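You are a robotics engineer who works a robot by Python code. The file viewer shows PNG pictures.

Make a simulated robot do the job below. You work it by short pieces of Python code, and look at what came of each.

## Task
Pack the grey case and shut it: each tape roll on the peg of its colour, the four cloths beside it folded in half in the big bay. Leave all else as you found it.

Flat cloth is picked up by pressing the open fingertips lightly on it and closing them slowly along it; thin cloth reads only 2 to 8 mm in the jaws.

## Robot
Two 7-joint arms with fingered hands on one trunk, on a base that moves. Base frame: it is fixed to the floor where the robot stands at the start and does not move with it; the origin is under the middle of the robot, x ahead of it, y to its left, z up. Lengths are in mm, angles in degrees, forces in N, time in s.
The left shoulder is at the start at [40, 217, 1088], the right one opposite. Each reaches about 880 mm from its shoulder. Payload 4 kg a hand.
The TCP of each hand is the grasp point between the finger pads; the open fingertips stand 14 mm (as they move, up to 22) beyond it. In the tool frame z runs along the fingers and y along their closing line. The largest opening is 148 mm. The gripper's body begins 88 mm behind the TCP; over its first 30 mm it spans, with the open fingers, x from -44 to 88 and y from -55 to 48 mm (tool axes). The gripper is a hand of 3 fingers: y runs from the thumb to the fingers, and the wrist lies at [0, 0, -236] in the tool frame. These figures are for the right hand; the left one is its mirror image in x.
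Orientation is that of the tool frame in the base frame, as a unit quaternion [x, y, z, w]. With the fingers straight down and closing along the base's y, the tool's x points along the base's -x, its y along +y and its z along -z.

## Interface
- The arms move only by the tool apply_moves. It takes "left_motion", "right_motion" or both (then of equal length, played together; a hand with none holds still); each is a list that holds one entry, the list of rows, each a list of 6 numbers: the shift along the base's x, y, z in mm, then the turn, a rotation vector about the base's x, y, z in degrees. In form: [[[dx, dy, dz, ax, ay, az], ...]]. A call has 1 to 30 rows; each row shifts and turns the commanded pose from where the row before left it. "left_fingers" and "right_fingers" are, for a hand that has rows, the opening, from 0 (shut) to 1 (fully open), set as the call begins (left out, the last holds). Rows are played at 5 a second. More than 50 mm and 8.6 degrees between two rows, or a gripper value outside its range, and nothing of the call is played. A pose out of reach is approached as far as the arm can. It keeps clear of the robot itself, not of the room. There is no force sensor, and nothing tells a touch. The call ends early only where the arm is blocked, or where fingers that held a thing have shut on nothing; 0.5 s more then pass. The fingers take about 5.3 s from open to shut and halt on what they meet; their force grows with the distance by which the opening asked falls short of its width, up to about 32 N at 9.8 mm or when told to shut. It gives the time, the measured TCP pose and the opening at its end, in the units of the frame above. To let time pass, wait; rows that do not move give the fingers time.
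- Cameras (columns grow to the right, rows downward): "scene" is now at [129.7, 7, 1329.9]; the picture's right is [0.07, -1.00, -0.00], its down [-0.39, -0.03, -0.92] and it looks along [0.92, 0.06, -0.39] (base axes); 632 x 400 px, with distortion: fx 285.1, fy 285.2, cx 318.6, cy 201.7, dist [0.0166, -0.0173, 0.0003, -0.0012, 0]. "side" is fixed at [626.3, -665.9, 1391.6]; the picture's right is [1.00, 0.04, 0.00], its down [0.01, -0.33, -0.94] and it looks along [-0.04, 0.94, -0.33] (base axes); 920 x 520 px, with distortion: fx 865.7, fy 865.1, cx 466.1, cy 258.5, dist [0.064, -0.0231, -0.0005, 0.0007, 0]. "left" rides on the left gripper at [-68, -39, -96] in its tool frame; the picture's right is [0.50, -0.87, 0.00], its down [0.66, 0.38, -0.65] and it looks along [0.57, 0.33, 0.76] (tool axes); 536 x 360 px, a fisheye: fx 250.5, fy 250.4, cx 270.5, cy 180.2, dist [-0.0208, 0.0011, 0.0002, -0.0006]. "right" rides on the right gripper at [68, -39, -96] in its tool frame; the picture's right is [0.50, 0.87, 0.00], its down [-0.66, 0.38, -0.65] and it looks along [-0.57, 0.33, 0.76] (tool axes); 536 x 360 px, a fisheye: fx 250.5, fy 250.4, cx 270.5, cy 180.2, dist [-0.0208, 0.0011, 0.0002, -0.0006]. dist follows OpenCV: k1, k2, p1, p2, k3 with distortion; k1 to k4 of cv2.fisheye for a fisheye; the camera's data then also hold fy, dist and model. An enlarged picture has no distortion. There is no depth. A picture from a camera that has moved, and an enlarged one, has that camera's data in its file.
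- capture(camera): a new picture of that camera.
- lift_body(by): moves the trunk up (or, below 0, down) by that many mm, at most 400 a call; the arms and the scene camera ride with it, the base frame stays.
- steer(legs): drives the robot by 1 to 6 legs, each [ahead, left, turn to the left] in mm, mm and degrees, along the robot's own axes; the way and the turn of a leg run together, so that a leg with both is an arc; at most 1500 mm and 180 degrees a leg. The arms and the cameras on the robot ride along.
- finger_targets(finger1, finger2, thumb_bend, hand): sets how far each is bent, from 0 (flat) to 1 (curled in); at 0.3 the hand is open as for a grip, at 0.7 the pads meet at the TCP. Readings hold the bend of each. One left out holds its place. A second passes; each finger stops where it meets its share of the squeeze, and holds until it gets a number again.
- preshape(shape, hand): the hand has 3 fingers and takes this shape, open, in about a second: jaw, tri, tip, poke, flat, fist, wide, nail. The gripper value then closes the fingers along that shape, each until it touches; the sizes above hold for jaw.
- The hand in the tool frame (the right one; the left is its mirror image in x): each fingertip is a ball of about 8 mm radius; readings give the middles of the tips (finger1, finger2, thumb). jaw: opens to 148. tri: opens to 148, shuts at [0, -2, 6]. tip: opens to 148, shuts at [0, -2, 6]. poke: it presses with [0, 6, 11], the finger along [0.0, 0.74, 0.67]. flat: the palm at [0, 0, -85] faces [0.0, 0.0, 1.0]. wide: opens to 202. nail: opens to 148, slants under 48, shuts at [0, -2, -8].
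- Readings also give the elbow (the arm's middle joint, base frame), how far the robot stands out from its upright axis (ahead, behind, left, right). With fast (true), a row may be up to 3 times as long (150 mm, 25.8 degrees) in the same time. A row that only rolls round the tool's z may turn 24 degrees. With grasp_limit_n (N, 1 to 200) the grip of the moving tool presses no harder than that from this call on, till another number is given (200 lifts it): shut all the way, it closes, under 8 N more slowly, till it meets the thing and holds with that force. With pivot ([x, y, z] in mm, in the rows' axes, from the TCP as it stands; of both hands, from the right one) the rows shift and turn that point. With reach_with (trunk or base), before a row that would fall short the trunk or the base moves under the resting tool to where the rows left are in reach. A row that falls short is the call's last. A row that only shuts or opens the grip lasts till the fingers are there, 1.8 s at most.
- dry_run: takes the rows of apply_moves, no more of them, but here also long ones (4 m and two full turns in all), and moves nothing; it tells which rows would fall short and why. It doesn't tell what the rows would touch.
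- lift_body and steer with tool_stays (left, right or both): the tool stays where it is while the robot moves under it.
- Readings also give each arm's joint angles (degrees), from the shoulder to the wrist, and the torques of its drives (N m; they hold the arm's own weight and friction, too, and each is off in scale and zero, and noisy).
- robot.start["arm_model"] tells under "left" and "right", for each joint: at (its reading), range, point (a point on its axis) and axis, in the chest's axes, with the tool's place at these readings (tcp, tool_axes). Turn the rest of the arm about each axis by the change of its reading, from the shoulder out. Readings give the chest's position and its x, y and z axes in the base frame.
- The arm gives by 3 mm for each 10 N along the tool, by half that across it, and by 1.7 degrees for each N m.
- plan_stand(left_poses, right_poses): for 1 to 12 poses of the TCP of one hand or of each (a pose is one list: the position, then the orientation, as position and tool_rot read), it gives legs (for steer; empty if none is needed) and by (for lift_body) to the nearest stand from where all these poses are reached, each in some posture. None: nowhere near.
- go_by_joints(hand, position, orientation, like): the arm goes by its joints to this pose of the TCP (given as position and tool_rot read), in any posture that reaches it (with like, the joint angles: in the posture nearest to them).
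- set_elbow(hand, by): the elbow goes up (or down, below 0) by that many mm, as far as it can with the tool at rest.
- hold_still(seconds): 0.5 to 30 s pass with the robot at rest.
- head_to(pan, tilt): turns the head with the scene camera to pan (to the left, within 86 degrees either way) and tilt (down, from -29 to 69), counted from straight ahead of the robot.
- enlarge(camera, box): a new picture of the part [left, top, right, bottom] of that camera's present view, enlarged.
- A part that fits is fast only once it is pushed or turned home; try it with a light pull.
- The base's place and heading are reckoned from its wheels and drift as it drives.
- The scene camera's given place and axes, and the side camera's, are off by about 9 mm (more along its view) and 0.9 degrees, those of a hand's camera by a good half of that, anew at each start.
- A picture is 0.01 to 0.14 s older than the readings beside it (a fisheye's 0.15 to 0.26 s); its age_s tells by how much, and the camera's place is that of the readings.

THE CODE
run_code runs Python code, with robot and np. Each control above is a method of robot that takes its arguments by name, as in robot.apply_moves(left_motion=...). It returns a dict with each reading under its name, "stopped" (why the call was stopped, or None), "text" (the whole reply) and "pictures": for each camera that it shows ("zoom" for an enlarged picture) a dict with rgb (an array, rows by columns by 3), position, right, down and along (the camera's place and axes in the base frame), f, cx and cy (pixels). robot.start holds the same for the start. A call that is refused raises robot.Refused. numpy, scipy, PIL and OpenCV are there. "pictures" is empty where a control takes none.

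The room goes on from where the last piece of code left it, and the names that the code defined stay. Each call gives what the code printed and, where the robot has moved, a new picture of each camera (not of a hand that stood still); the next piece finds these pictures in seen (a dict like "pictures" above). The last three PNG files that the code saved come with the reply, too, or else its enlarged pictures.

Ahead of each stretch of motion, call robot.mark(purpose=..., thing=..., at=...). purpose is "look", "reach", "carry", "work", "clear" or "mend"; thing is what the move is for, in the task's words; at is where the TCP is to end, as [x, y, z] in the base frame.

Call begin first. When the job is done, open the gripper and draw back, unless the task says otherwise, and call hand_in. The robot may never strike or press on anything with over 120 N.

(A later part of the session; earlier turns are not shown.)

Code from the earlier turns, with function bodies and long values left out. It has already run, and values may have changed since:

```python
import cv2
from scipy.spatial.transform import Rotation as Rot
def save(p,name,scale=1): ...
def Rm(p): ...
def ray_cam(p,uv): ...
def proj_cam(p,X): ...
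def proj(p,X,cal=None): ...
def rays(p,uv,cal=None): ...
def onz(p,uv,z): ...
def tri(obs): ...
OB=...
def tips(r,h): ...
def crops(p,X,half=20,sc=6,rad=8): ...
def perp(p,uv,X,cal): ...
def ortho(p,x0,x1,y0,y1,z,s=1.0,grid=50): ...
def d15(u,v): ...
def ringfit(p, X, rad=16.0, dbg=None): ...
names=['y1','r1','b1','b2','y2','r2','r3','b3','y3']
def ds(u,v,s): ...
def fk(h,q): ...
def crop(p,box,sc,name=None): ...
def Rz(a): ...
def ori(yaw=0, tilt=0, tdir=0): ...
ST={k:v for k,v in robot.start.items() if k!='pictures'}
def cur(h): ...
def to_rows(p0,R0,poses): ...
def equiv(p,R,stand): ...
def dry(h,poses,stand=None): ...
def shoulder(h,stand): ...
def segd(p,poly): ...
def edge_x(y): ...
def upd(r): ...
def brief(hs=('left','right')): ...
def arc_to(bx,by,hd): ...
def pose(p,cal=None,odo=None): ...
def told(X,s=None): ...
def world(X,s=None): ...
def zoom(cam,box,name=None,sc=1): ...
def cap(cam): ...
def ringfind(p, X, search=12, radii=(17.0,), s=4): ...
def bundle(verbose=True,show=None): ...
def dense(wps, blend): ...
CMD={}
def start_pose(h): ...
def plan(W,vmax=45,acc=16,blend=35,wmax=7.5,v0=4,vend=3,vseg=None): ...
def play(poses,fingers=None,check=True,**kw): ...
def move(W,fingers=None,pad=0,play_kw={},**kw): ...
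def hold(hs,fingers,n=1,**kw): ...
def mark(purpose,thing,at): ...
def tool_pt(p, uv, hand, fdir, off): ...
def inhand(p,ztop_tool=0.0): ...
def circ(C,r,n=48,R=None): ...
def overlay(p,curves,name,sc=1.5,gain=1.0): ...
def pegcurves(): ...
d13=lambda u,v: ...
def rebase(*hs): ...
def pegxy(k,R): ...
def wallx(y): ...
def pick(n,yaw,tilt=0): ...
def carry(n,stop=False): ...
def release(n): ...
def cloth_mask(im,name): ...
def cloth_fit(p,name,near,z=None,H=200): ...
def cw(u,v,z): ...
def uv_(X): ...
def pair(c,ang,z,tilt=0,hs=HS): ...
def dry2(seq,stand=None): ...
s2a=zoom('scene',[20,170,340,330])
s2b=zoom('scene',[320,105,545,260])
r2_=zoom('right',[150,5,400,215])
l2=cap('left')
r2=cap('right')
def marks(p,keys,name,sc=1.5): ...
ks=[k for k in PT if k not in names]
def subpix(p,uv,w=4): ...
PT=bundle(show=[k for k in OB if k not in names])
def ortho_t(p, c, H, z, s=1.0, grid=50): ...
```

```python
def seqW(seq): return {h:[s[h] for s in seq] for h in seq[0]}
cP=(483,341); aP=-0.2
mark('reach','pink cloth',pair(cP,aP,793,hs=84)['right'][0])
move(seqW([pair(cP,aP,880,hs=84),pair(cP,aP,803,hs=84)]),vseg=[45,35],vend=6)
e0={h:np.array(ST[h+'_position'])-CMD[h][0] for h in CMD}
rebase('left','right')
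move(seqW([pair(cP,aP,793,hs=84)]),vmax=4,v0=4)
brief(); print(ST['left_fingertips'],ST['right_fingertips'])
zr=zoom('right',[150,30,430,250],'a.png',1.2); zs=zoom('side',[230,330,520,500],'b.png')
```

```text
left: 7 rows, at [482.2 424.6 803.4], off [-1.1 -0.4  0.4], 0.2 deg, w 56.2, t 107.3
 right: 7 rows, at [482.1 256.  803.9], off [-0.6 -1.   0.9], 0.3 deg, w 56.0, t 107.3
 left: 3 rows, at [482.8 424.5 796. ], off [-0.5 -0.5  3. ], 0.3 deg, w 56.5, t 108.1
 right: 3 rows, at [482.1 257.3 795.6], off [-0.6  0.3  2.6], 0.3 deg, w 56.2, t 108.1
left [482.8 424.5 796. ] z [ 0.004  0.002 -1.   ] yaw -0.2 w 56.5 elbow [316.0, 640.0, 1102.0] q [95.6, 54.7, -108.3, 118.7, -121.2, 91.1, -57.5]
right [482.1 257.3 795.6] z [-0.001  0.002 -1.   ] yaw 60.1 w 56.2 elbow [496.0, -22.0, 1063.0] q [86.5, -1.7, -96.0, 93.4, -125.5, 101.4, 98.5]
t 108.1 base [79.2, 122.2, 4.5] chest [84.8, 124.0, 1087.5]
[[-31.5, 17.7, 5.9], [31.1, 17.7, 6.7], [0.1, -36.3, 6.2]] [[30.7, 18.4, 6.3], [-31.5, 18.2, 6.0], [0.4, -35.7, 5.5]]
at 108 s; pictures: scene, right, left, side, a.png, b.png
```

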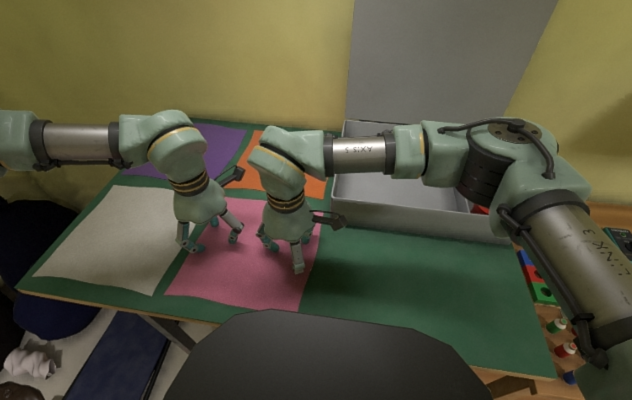

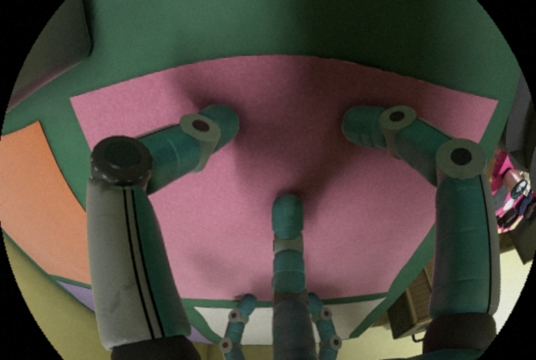

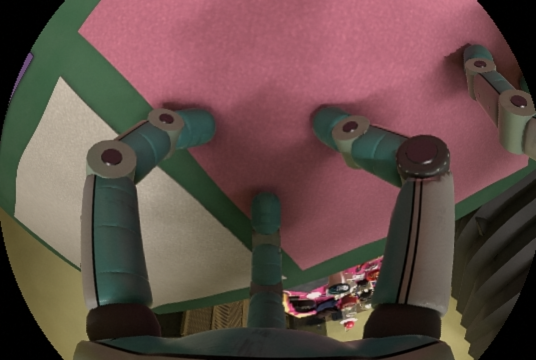

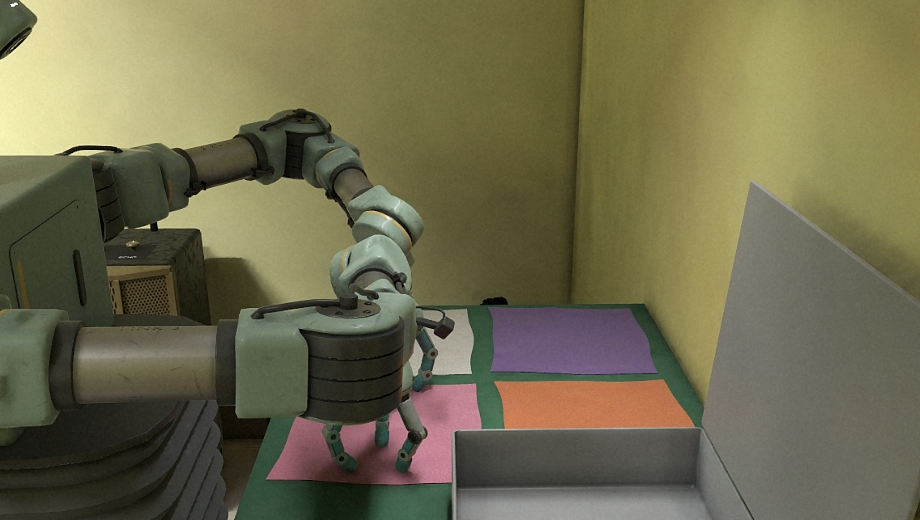

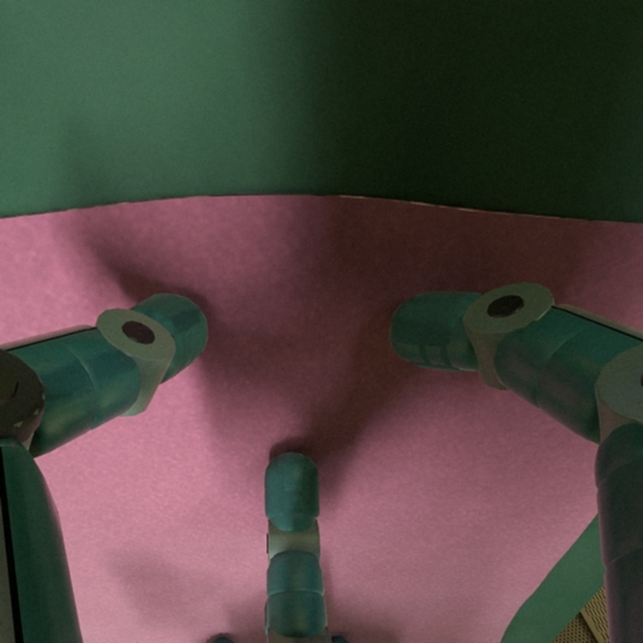

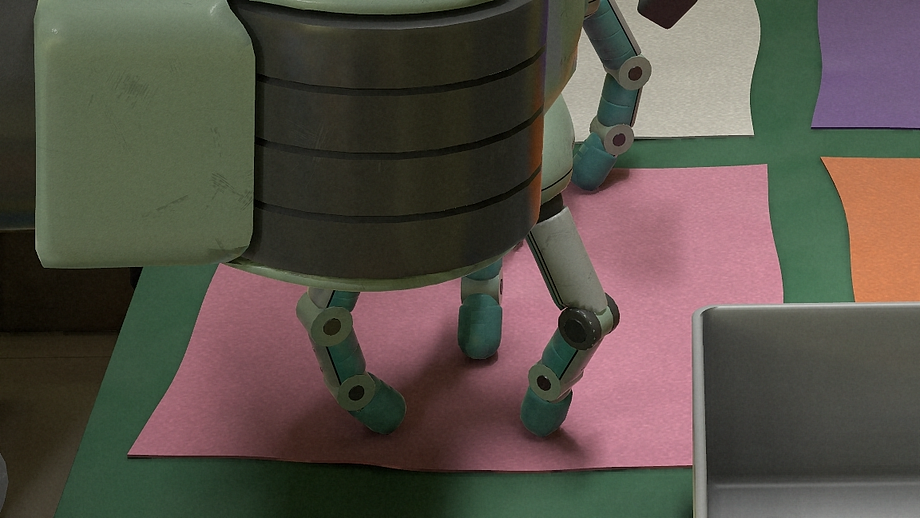

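```python
mark('work','pink cloth',pair(cP,aP,793.5,hs=88)['right'][0])
L=seqW([pair(cP,aP,793+0.5*t,hs=84+4*t) for t in np.linspace(0.1,1,11)])
play(L,{'left':0,'right':0},grasp_limit_n=24)
print(ST['left_fingertips'],ST['right_fingertips'])
zr=zoom('right',[150,30,430,250],'a.png',1.2); zs=zoom('side',[230,330,520,500],'b.png'); zh=zoom('scene',[140,170,350,320],'c.png',1.4)
```

```text
STOPPED stopped in row 1 (left hand): the held thing left the tool; the commanded pose is now the measured one
 left: 11 rows, at [483.1 425.7 793.2], off [-0.2 -3.3 -0.3], 0.1 deg, w 11.5, t 110.5
 right: 11 rows, at [482.4 257.7 793.7], off [-0.3  4.7  0.2], 0.3 deg, w 22.0, t 110.5
[[-12.3, 7.1, 4.1], [12.7, 8.5, 3.5], [0.7, -6.1, 3.1]] [[10.4, 7.6, 0.2], [-7.6, 4.2, -3.2], [-0.5, -2.8, -0.6]]
at 111 s; pictures: scene, right, left, side, a.png, b.png, c.png
```

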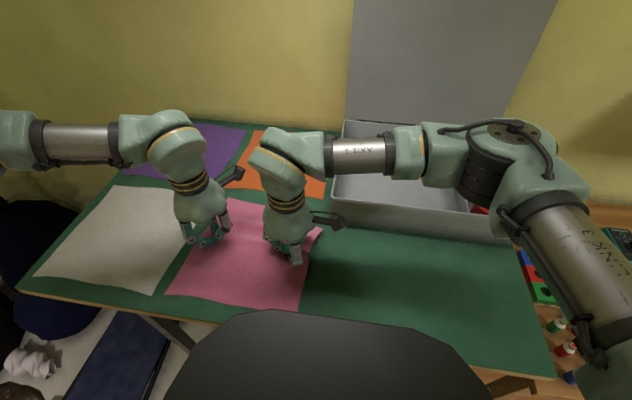

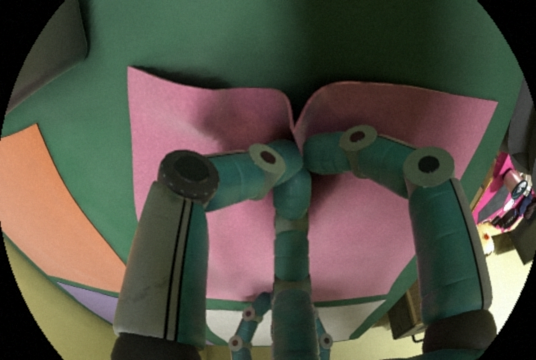

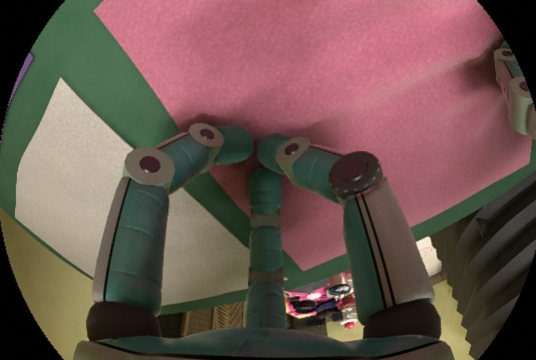

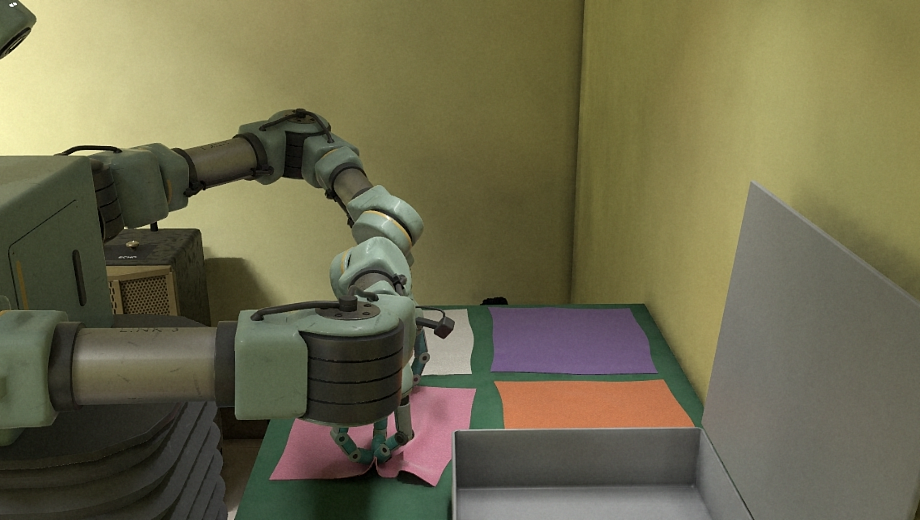

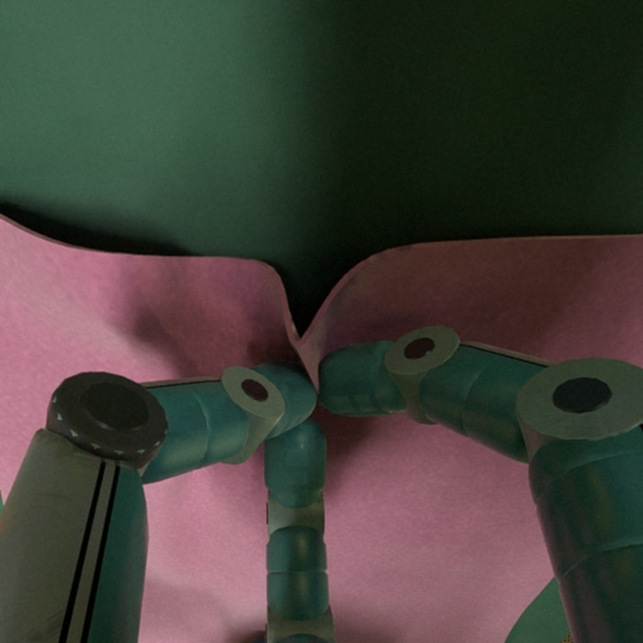

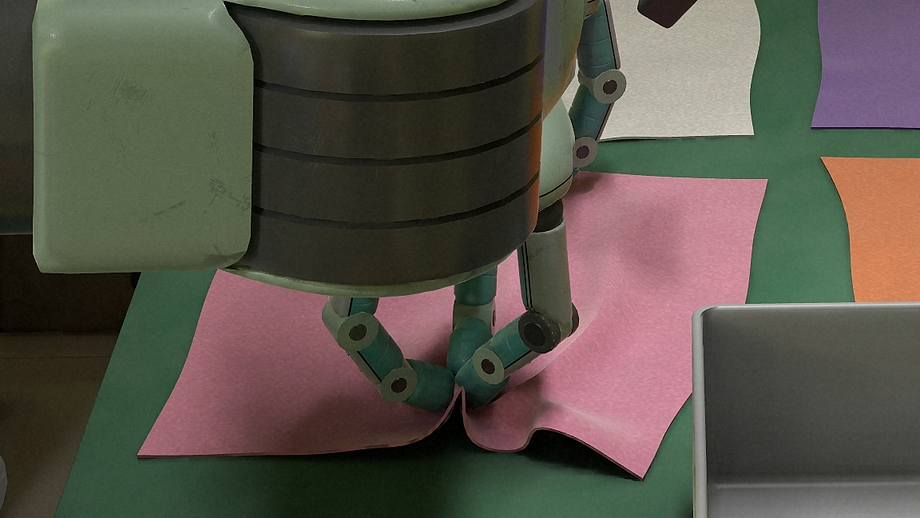

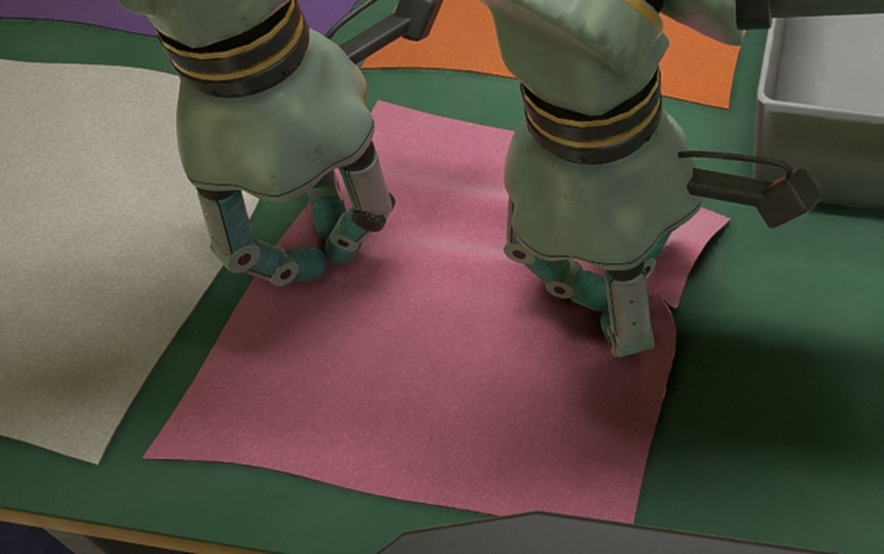

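```python
brief(); print(ST['left_bend'],ST['right_bend'])
zl=zoom('left',[170,70,370,250]); overlay(zl,[],'a.png',1.4,1.3)
zr=zoom('right',[220,90,380,230]); overlay(zr,[],'b.png',1.4,1.4)
zs=zoom('side',[320,420,450,500]); overlay(zs,[],'c.png',1.0,1.4)
```

```text
left [483.1 425.7 793.2] z [ 0.002 -0.    -1.   ] yaw -0.2 w 11.5 elbow [316.0, 640.0, 1100.0] q [95.3, 54.8, -108.4, 118.7, -121.4, 90.8, -57.5]
right [482.4 257.7 793.7] z [ 0.002  0.001 -1.   ] yaw 60.1 w 22.0 elbow [496.0, -23.0, 1062.0] q [86.4, -1.7, -96.1, 93.5, -125.7, 101.2, 98.6]
t 110.5 base [79.2, 122.2, 4.5] chest [85.3, 124.8, 1087.3]
[0.68, 0.68, 0.7] [0.7, 0.72, 0.69]
at 111 s; pictures: a.png, b.png, c.png
```

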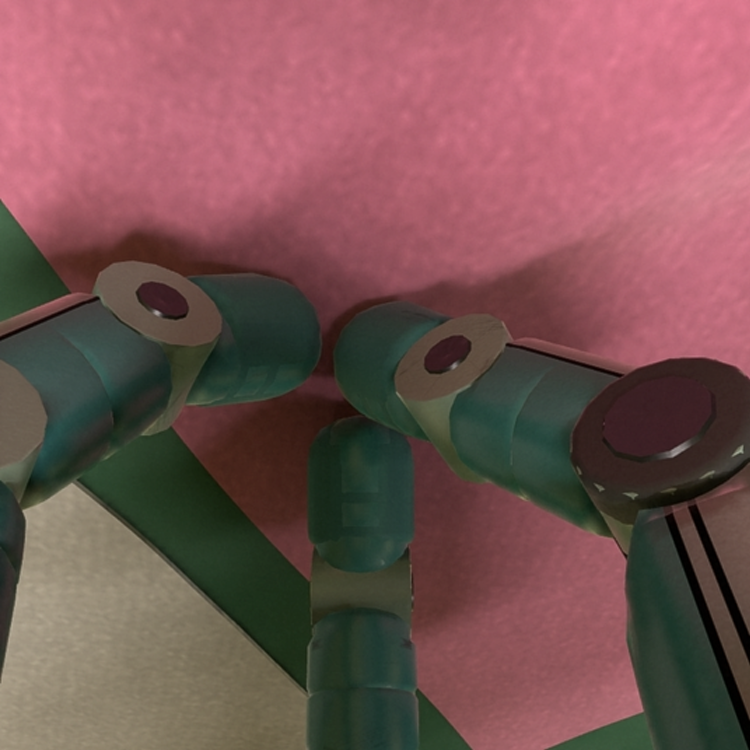

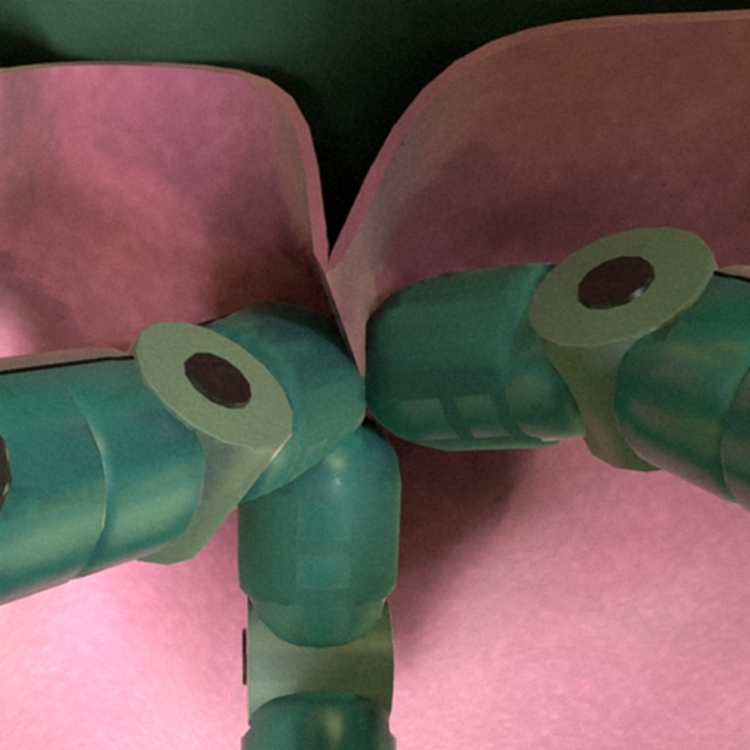

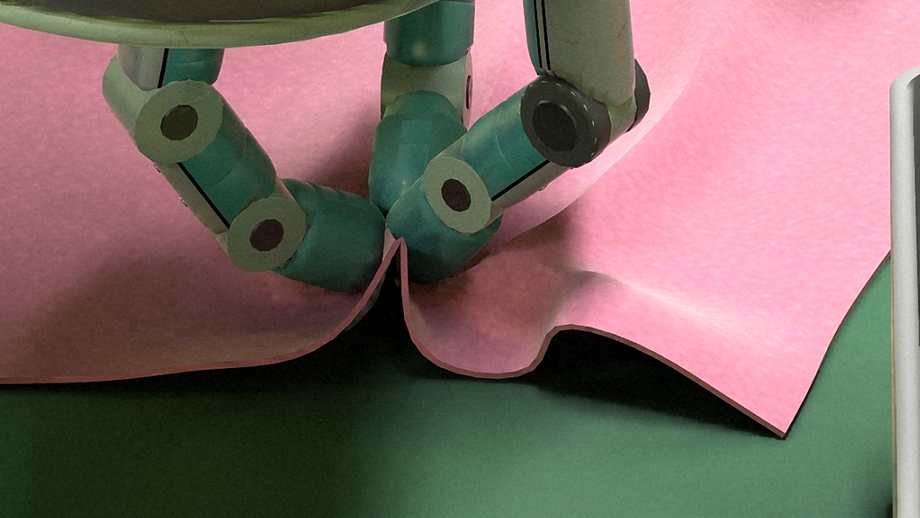

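```python
CMD.clear()
pl_,Rl_=cur('left'); pr_,Rr_=cur('right')
Rl_=ori(-0.2); CMD['left']=(pl_,cur('left')[1]); CMD['right']=(pr_,Rr_)
mark('mend','pink cloth',pr_+[0,0,1])
zl_=[6,15,24,30,33,34,34,34,34,34,34]
L={'left':[(pl_+[0,0,z],Rl_) for z in zl_],'right':[(pr_+[0,0,0.9],Rr_)]*len(zl_)}
play(L,{'left':62,'right':62})
zs=zoom('side',[230,330,520,500],'b.png'); zh=zoom('scene',[140,170,350,320],'c.png',1.4)
```

```text
left: 11 rows, at [483.3 425.  827.6], off [ 0.2 -0.7  0.4], 0.2 deg, w 62.6, t 114.5
 right: 11 rows, at [483.3 257.5 795.6], off [ 0.9 -0.2  1. ], 0.2 deg, w 62.5, t 114.5
at 115 s; pictures: scene, right, left, side, b.png, c.png
```

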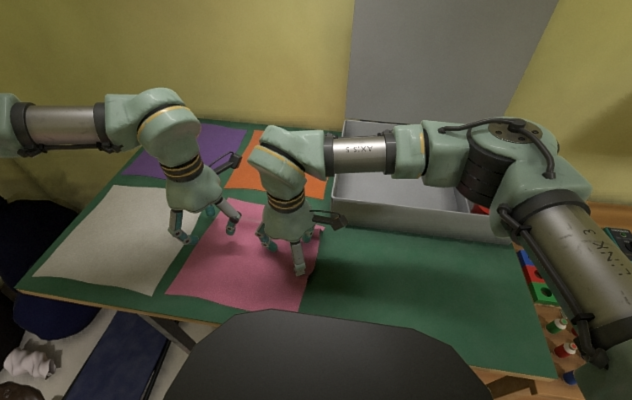

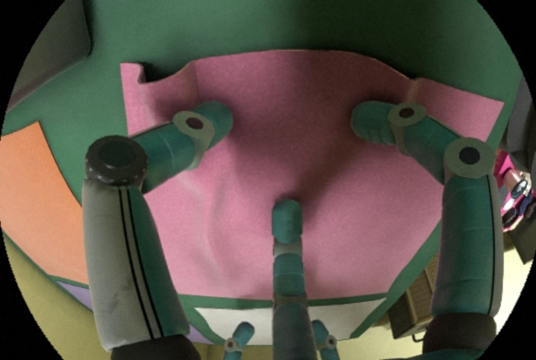

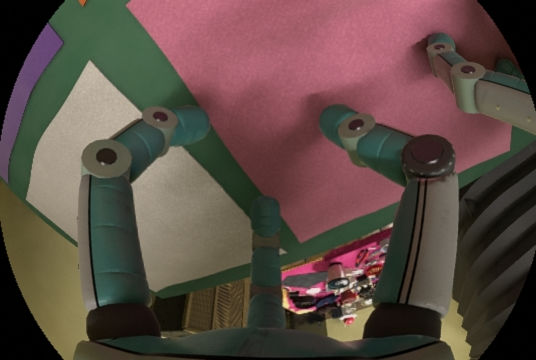

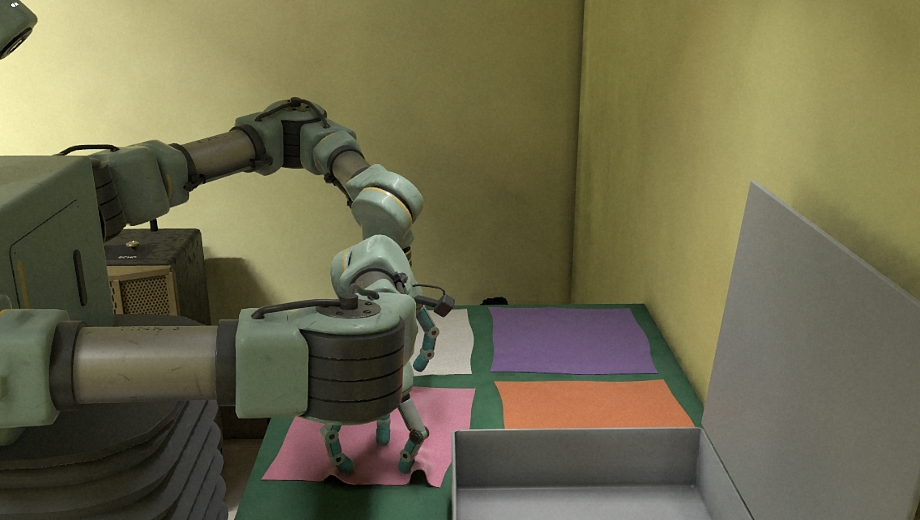

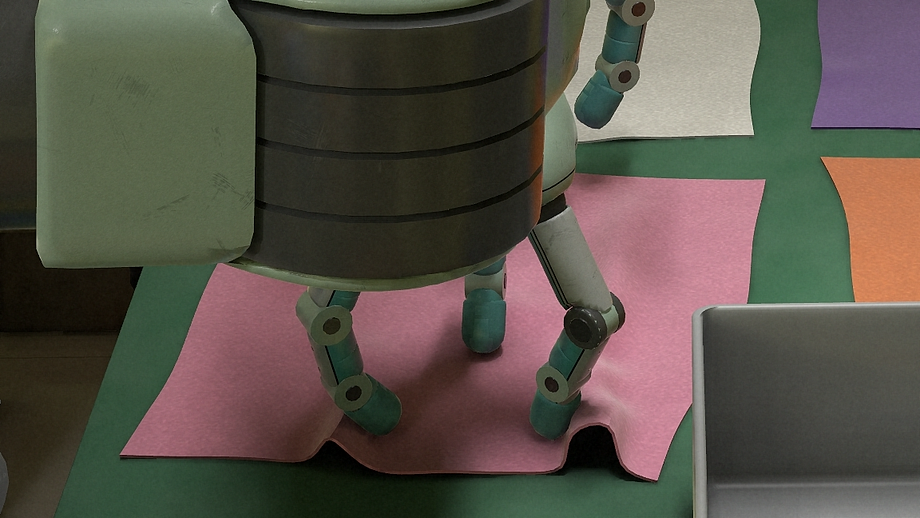

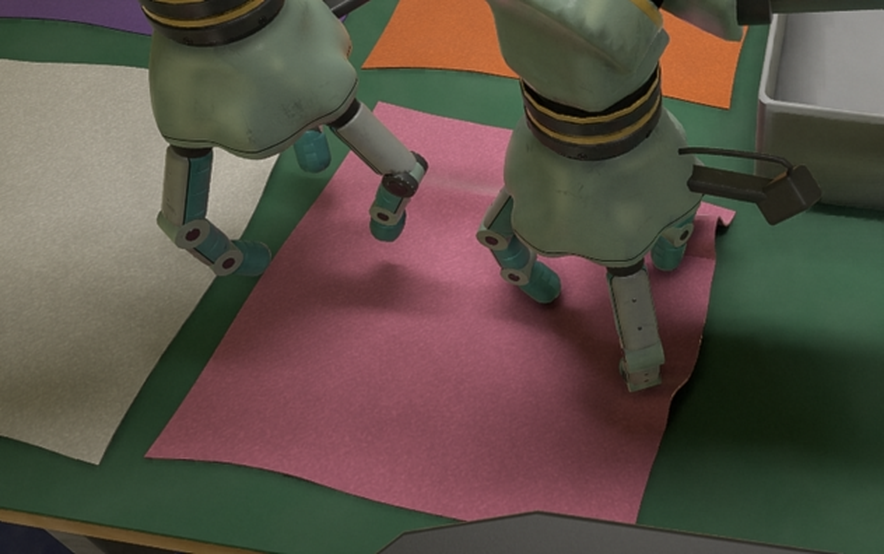

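```python
TH=12
def hand_R(h,ang,lean=TH,pitch=0):
    R=ori(0,lean,-90) if h=='left' else ori(180,lean,90)
    return Rz(ang)*Rot.from_rotvec([0,-np.radians(pitch),0])*R
def at_pair(h,pt,ang,r=39,lean=TH,pitch=0):
    # pose that puts the midpoint of the two finger tips' centres at pt
    R=hand_R(h,ang,lean,pitch); return np.array(pt,float)-R.apply([0,0.5*r,6]),R
print(hand_R('right',0).apply([0,0,1]),hand_R('right',0).apply([0,1,0]),hand_R('left',0,0,25).apply([0,0,1]))
ZTIP=789.8
pr_,Rr_=start_pose('right'); pl_,Rl_=start_pose('left')
gl=at_pair('left',[479,425,ZTIP+40],0); gr=at_pair('right',[472,238,ZTIP+35],0)
mark('mend','pink cloth',gr[0])
W={'right':[(pr_+[0,-3,36],ori(66)),(pr_+[-5,-6,44],ori(125,4,90)),gr],'left':[(pl_+[0,2,2],Rl_),(pl_*.5+.5*gl[0]+[0,8,0],ori(0,6,-90)),gl]}
move(W,wmax=8.3,blend=15)
brief()
zs=zoom('side',[230,330,520,500],'b.png'); zh=zoom('scene',[140,170,350,320],'c.png',1.4); rc=cap('right'); lc=cap('left')
save(np.hstack([ortho_t(p,(475,335),160,781.5,1.3) for p in (rc,lc,zh)]),'a.png')
```

```text
[ 0.     0.208 -0.978] [-0.    -0.978 -0.208] [ 0.423  0.    -0.906]
 right: 17 rows, at [471.2 254.8 834.3], off [-0.8 -1.  -0.4], 0.4 deg, w 61.6, t 119.6
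 left: 17 rows, at [479.2 406.3 839.7], off [ 0.2 -0.9 -0. ], 0.1 deg, w 62.6, t 119.6
left [479.2 406.3 839.7] z [-0.002 -0.209 -0.978] yaw 0.0 w 62.6 elbow [287.0, 658.0, 1105.0] q [96.3, 60.1, -101.2, 118.5, -108.5, 87.8, -63.5]
right [471.2 254.8 834.3] z [-0.004  0.205 -0.979] yaw -180.3 w 61.6 elbow [501.0, -67.0, 1123.0] q [96.3, 5.3, -101.2, 105.2, -111.8, 78.7, -8.0]
t 119.6 base [79.2, 122.2, 4.5] chest [85.3, 124.3, 1087.3]
at 120 s; pictures: scene, right, left, side, b.png, c.png, a.png
```

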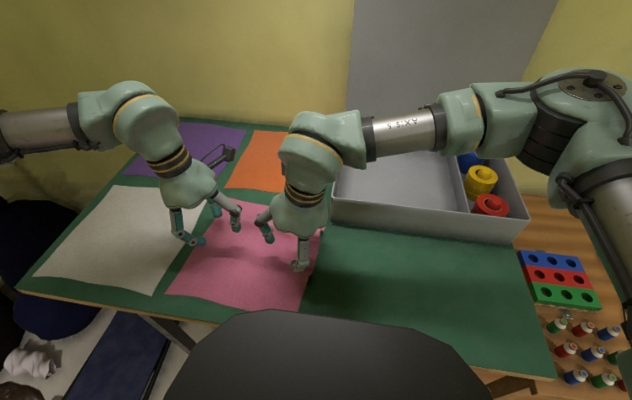

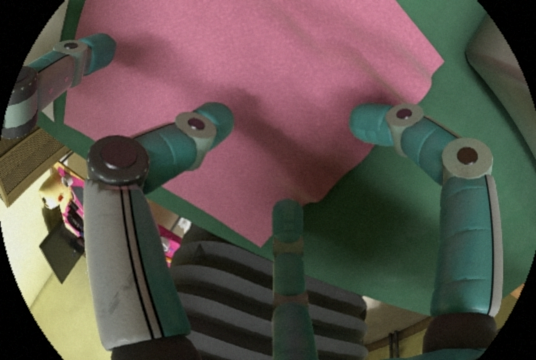

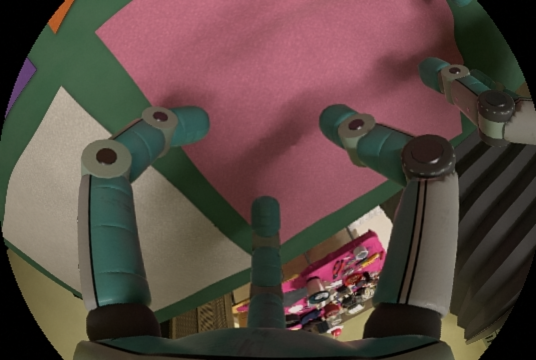

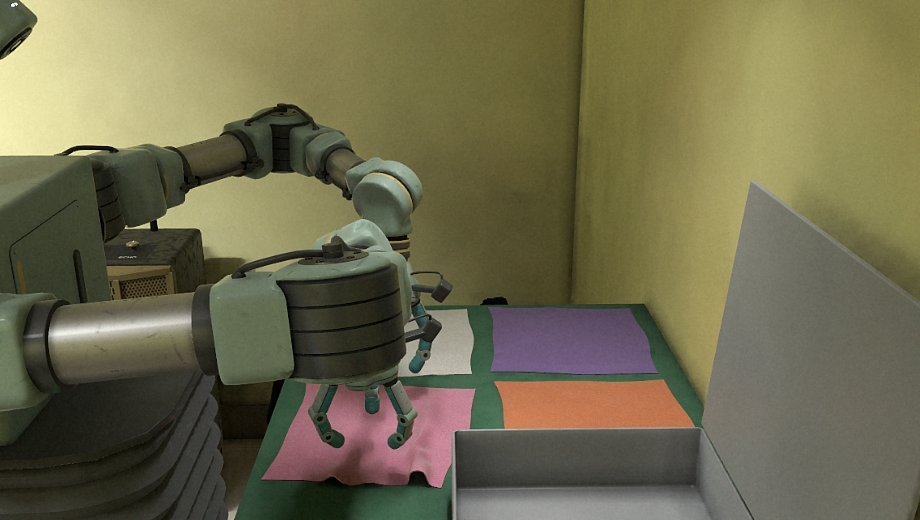

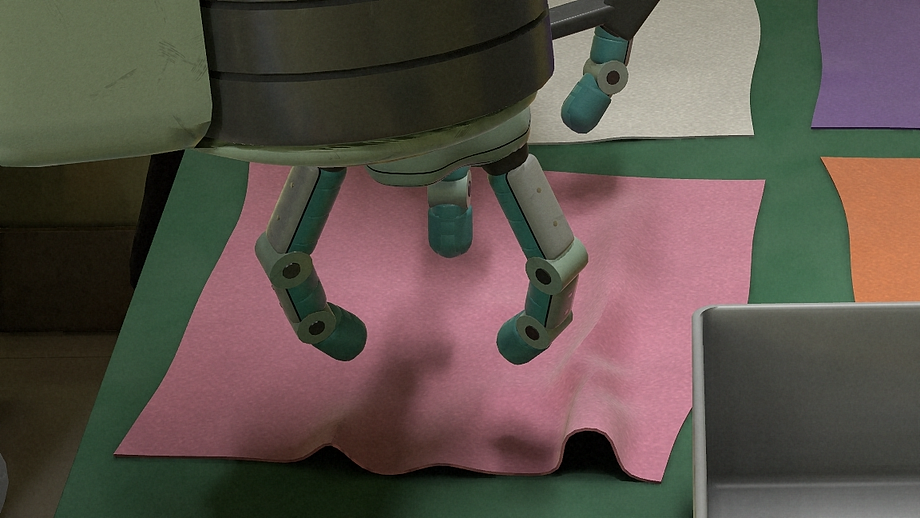

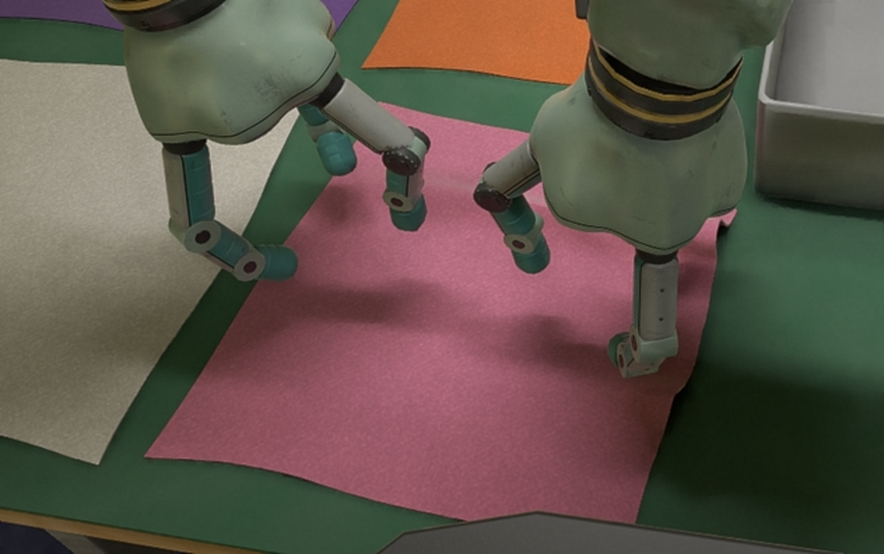

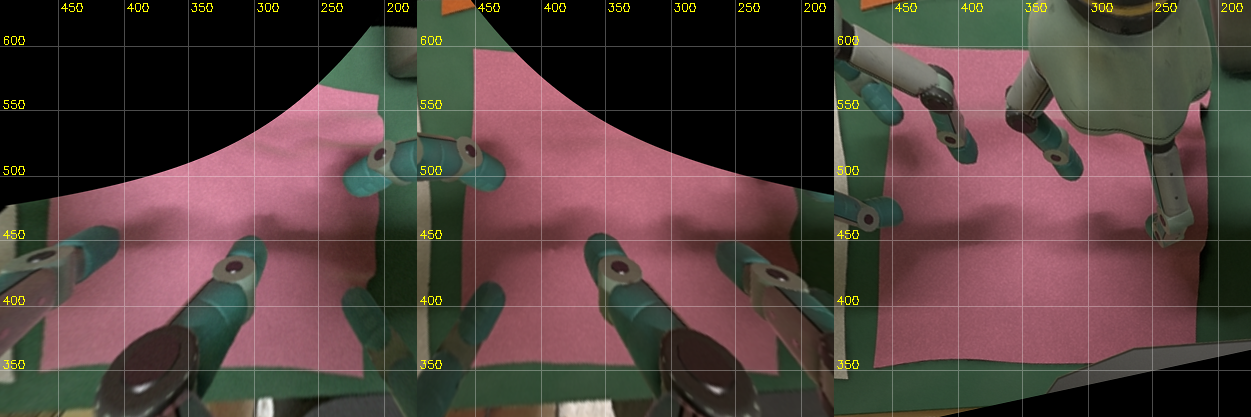

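```python
def bend_r(r): return 0.3+(82-r)/185
def ft(h,f,th=None):
    a=dict(hand=h,finger1=f,finger2=f)
    if th is not None: a['thumb_bend']=th
    r=upd(robot.finger_targets(**a)); p,R=cur(h)
    T=np.array(ST[h+'_fingertips']); print(' ',h,'bend',ST[h+'_bend'],'tips',T.round(1).tolist(),'off',(p-CMD[h][0]).round(1) if h in CMD else None,'pair z',(p+R.apply(T[:2]))[:,2].round(1),'t',ST['clock'])
    return r
rebase('left','right')
aP=-2.4
g=at_pair('right',[469,238,ZTIP-1.9],aP)
mark('reach','pink cloth',g[0])
move({'right':[(g[0]+[0,0,8],g[1]),g]},vseg=[16,4],blend=0)
mark('work','pink cloth',g[0])
ft('right',0.62,0.45)
zs=zoom('side',[290,390,470,510],'b.png'); zr=zoom('right',[150,30,430,250],'a.png',1.2)
```

```text
right: 5 rows, at [469.9 255.5 799.4], off [ 0.2 -0.3  1.6], 0.4 deg, w 61.7, t 120.9
  right bend [0.62, 0.56, 0.45] tips [[19.4, 13.2, 5.7], [-27.5, 17.1, 9.2], [0.0, -54.4, 5.7]] off [-2.5 -1.7  4. ] pair z [793.3 789.9] t 122.0
at 122 s; pictures: scene, right, side, b.png, a.png
```

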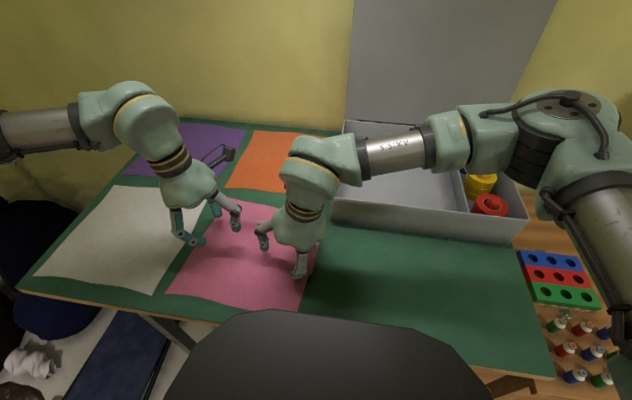

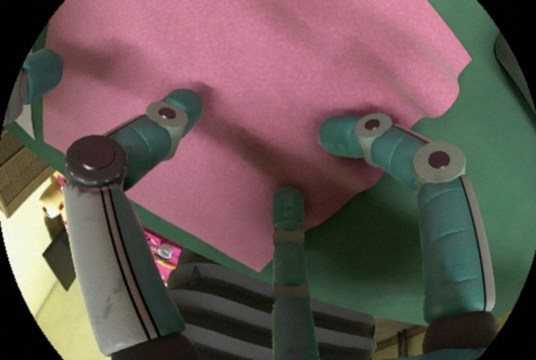

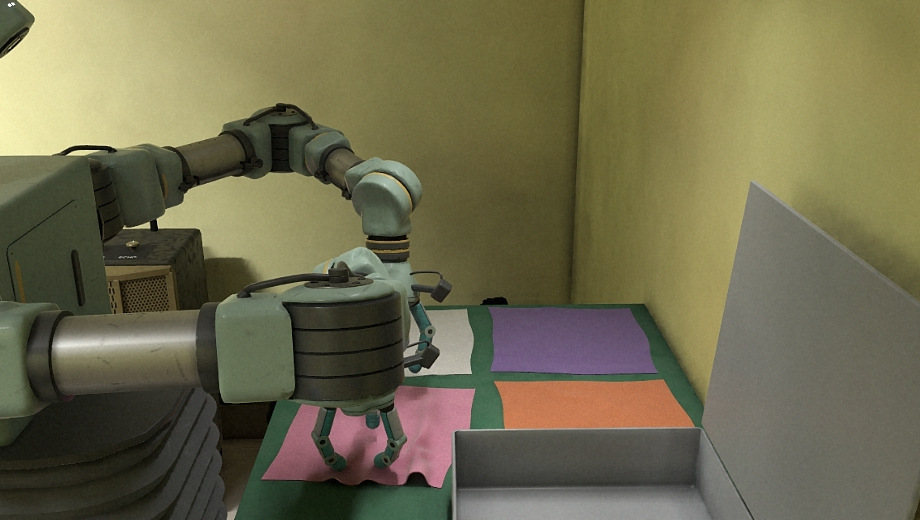

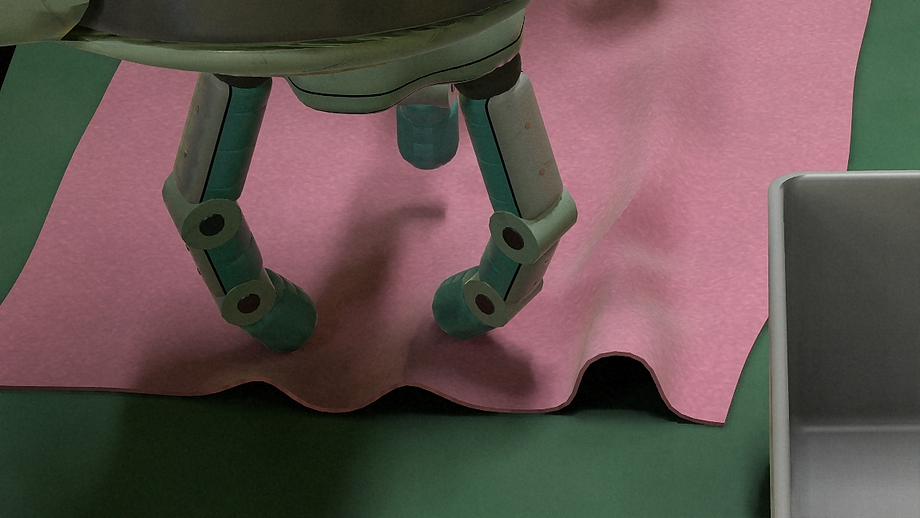

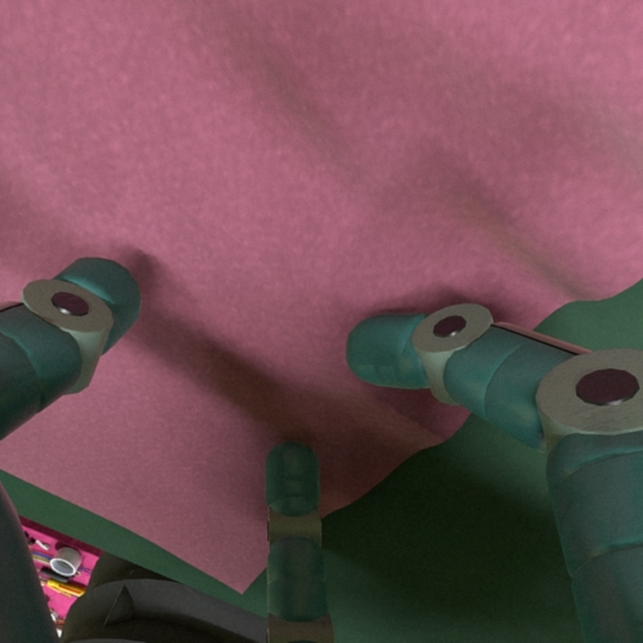

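```python
ZTIP=789.6; TH=14; RO_=46
def at_near(h,pt,ang,r=RO_,lean=TH,pitch=3.5):
    R=hand_R(h,ang,lean,pitch); s=1 if h=='left' else -1
    return np.array(pt,float)-R.apply([s*0.866*r,0.5*r,6]),R
def tipsw(h): return tips(ST,h)
A0={'left':[515,432],'right':[500,233]}; A1={'left':[483,433],'right':[476,234]}
mark('mend','pink cloth',at_near('right',A0['right']+[ZTIP],aP)[0])
W={}
for h in ('left','right'):
    p0,R0=start_pose(h); g=at_near(h,A0[h]+[ZTIP+7],aP)
    W[h]=[(p0+[0,0,26 if h=='right' else 0],R0),(g[0]+[0,0,18],g[1]),g]
move(W,{'left':76,'right':76},vmax=25,blend=12,pad=1)
for h in W: print(h,tipsw(h).round(1).tolist())
rebase('left','right')
W={}
for h in ('left','right'):
    T=tipsw(h); i=np.argmin(T[:2,0]); p0,R0=start_pose(h); W[h]=[(p0+[0,0,ZTIP-1.1-T[i,2]],R0)]
move(W,vmax=4,v0=4)
for h in W: print(h,tipsw(h).round(1).tolist())
zs=zoom('side',[250,350,540,515],'b.png')
```

```text
left: 7 rows, at [552.1 409.4 810.7], off [-1.1 -0.1  0.3], 0.1 deg, w 75.8, t 123.8
 right: 7 rows, at [539.9 252.5 810.2], off [-0.   0.3 -0.2], 0.3 deg, w 75.8, t 123.8
left [[592.8, 428.6, 801.1], [513.8, 431.3, 797.9], [549.7, 363.2, 815.9]]
right [[579.7, 230.9, 802.1], [499.3, 233.0, 796.7], [541.3, 298.9, 815.3]]
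 left: 3 rows, at [552.9 409.4 803.8], off [0.8 0.  2.5], 0.2 deg, w 75.8, t 124.7
 right: 3 rows, at [539.7 253.  803.2], off [-0.2  0.5  1.2], 0.3 deg, w 76.0, t 124.7
left [[593.6, 428.6, 794.2], [514.6, 431.3, 791.0], [550.5, 363.2, 808.9]]
right [[579.0, 230.5, 793.8], [499.2, 233.5, 789.6], [541.0, 299.4, 808.4]]
at 125 s; pictures: scene, right, left, side, b.png
```

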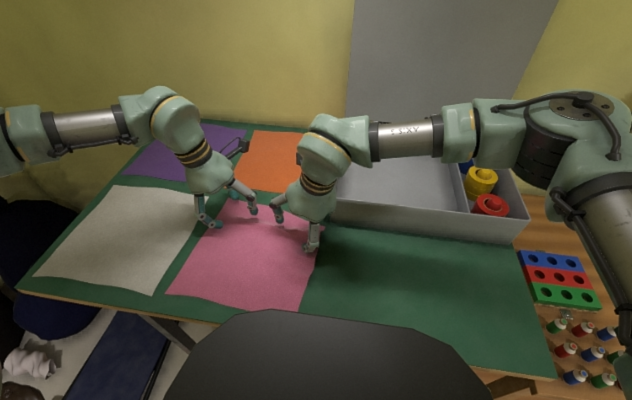

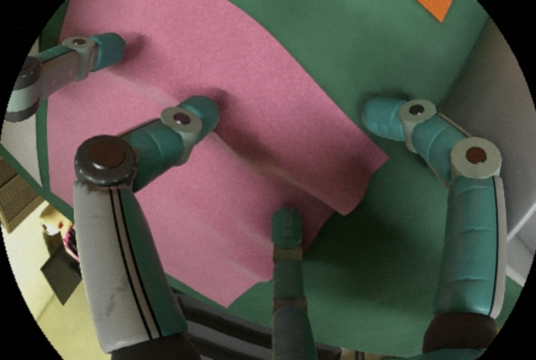

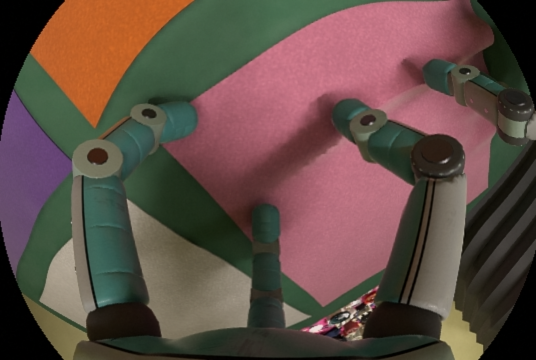

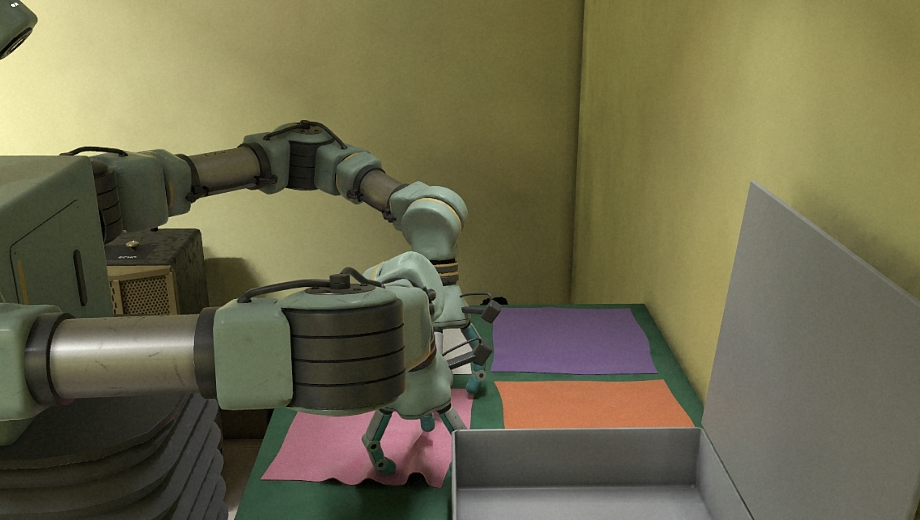

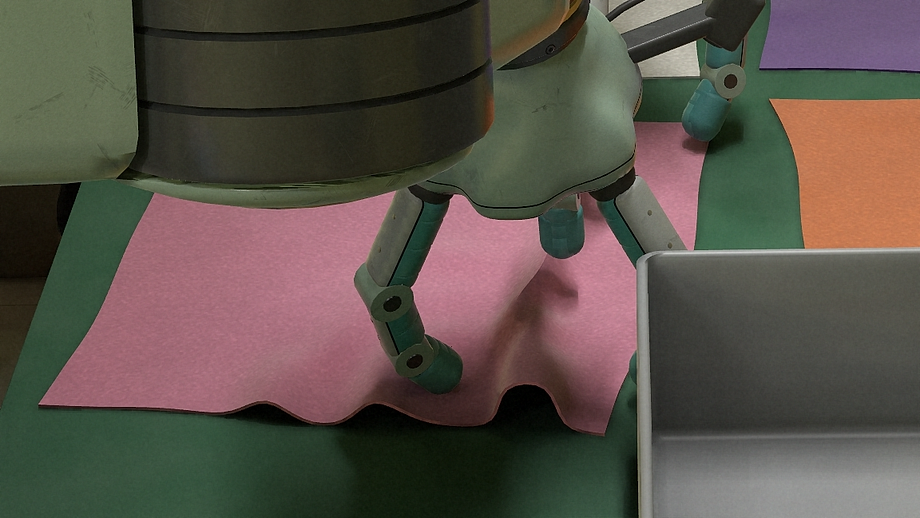

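```python
pl_,Rl_=start_pose('left'); pr_,Rr_=start_pose('right')
mark('work','pink cloth',pr_+[-24,1,0])
ts=np.array([0.06,0.17,0.3,0.44,0.58,0.72,0.85,0.95,1.0])
L={'left':[(pl_+[-32*t,1.3*t,min(1.3,20*t)],Rl_) for t in ts],'right':[(pr_+[-24*t,1*t,0.1],Rr_) for t in ts]}
play(L)
for h in L: print(h,tipsw(h).round(1).tolist(),ST[h+'_bend'])
zs=zoom('side',[250,350,540,515],'b.png'); zh=zoom('scene',[140,170,350,320],'c.png',1.4)
```

```text
left: 9 rows, at [520.9 410.5 803.8], off [ 0.8 -0.2  1.2], 0.2 deg, w 75.8, t 126.9
 right: 9 rows, at [516.5 252.7 803. ], off [ 0.6 -0.8  0.9], 0.3 deg, w 75.6, t 126.9
left [[561.6, 429.7, 794.2], [482.6, 432.4, 791.0], [518.5, 364.3, 808.9]] [0.5, 0.5, 0.49]
right [[555.7, 230.1, 793.6], [478.0, 233.4, 789.5], [518.0, 299.1, 808.1]] [0.49, 0.5, 0.49]
at 127 s; pictures: scene, right, left, side, b.png, c.png
```

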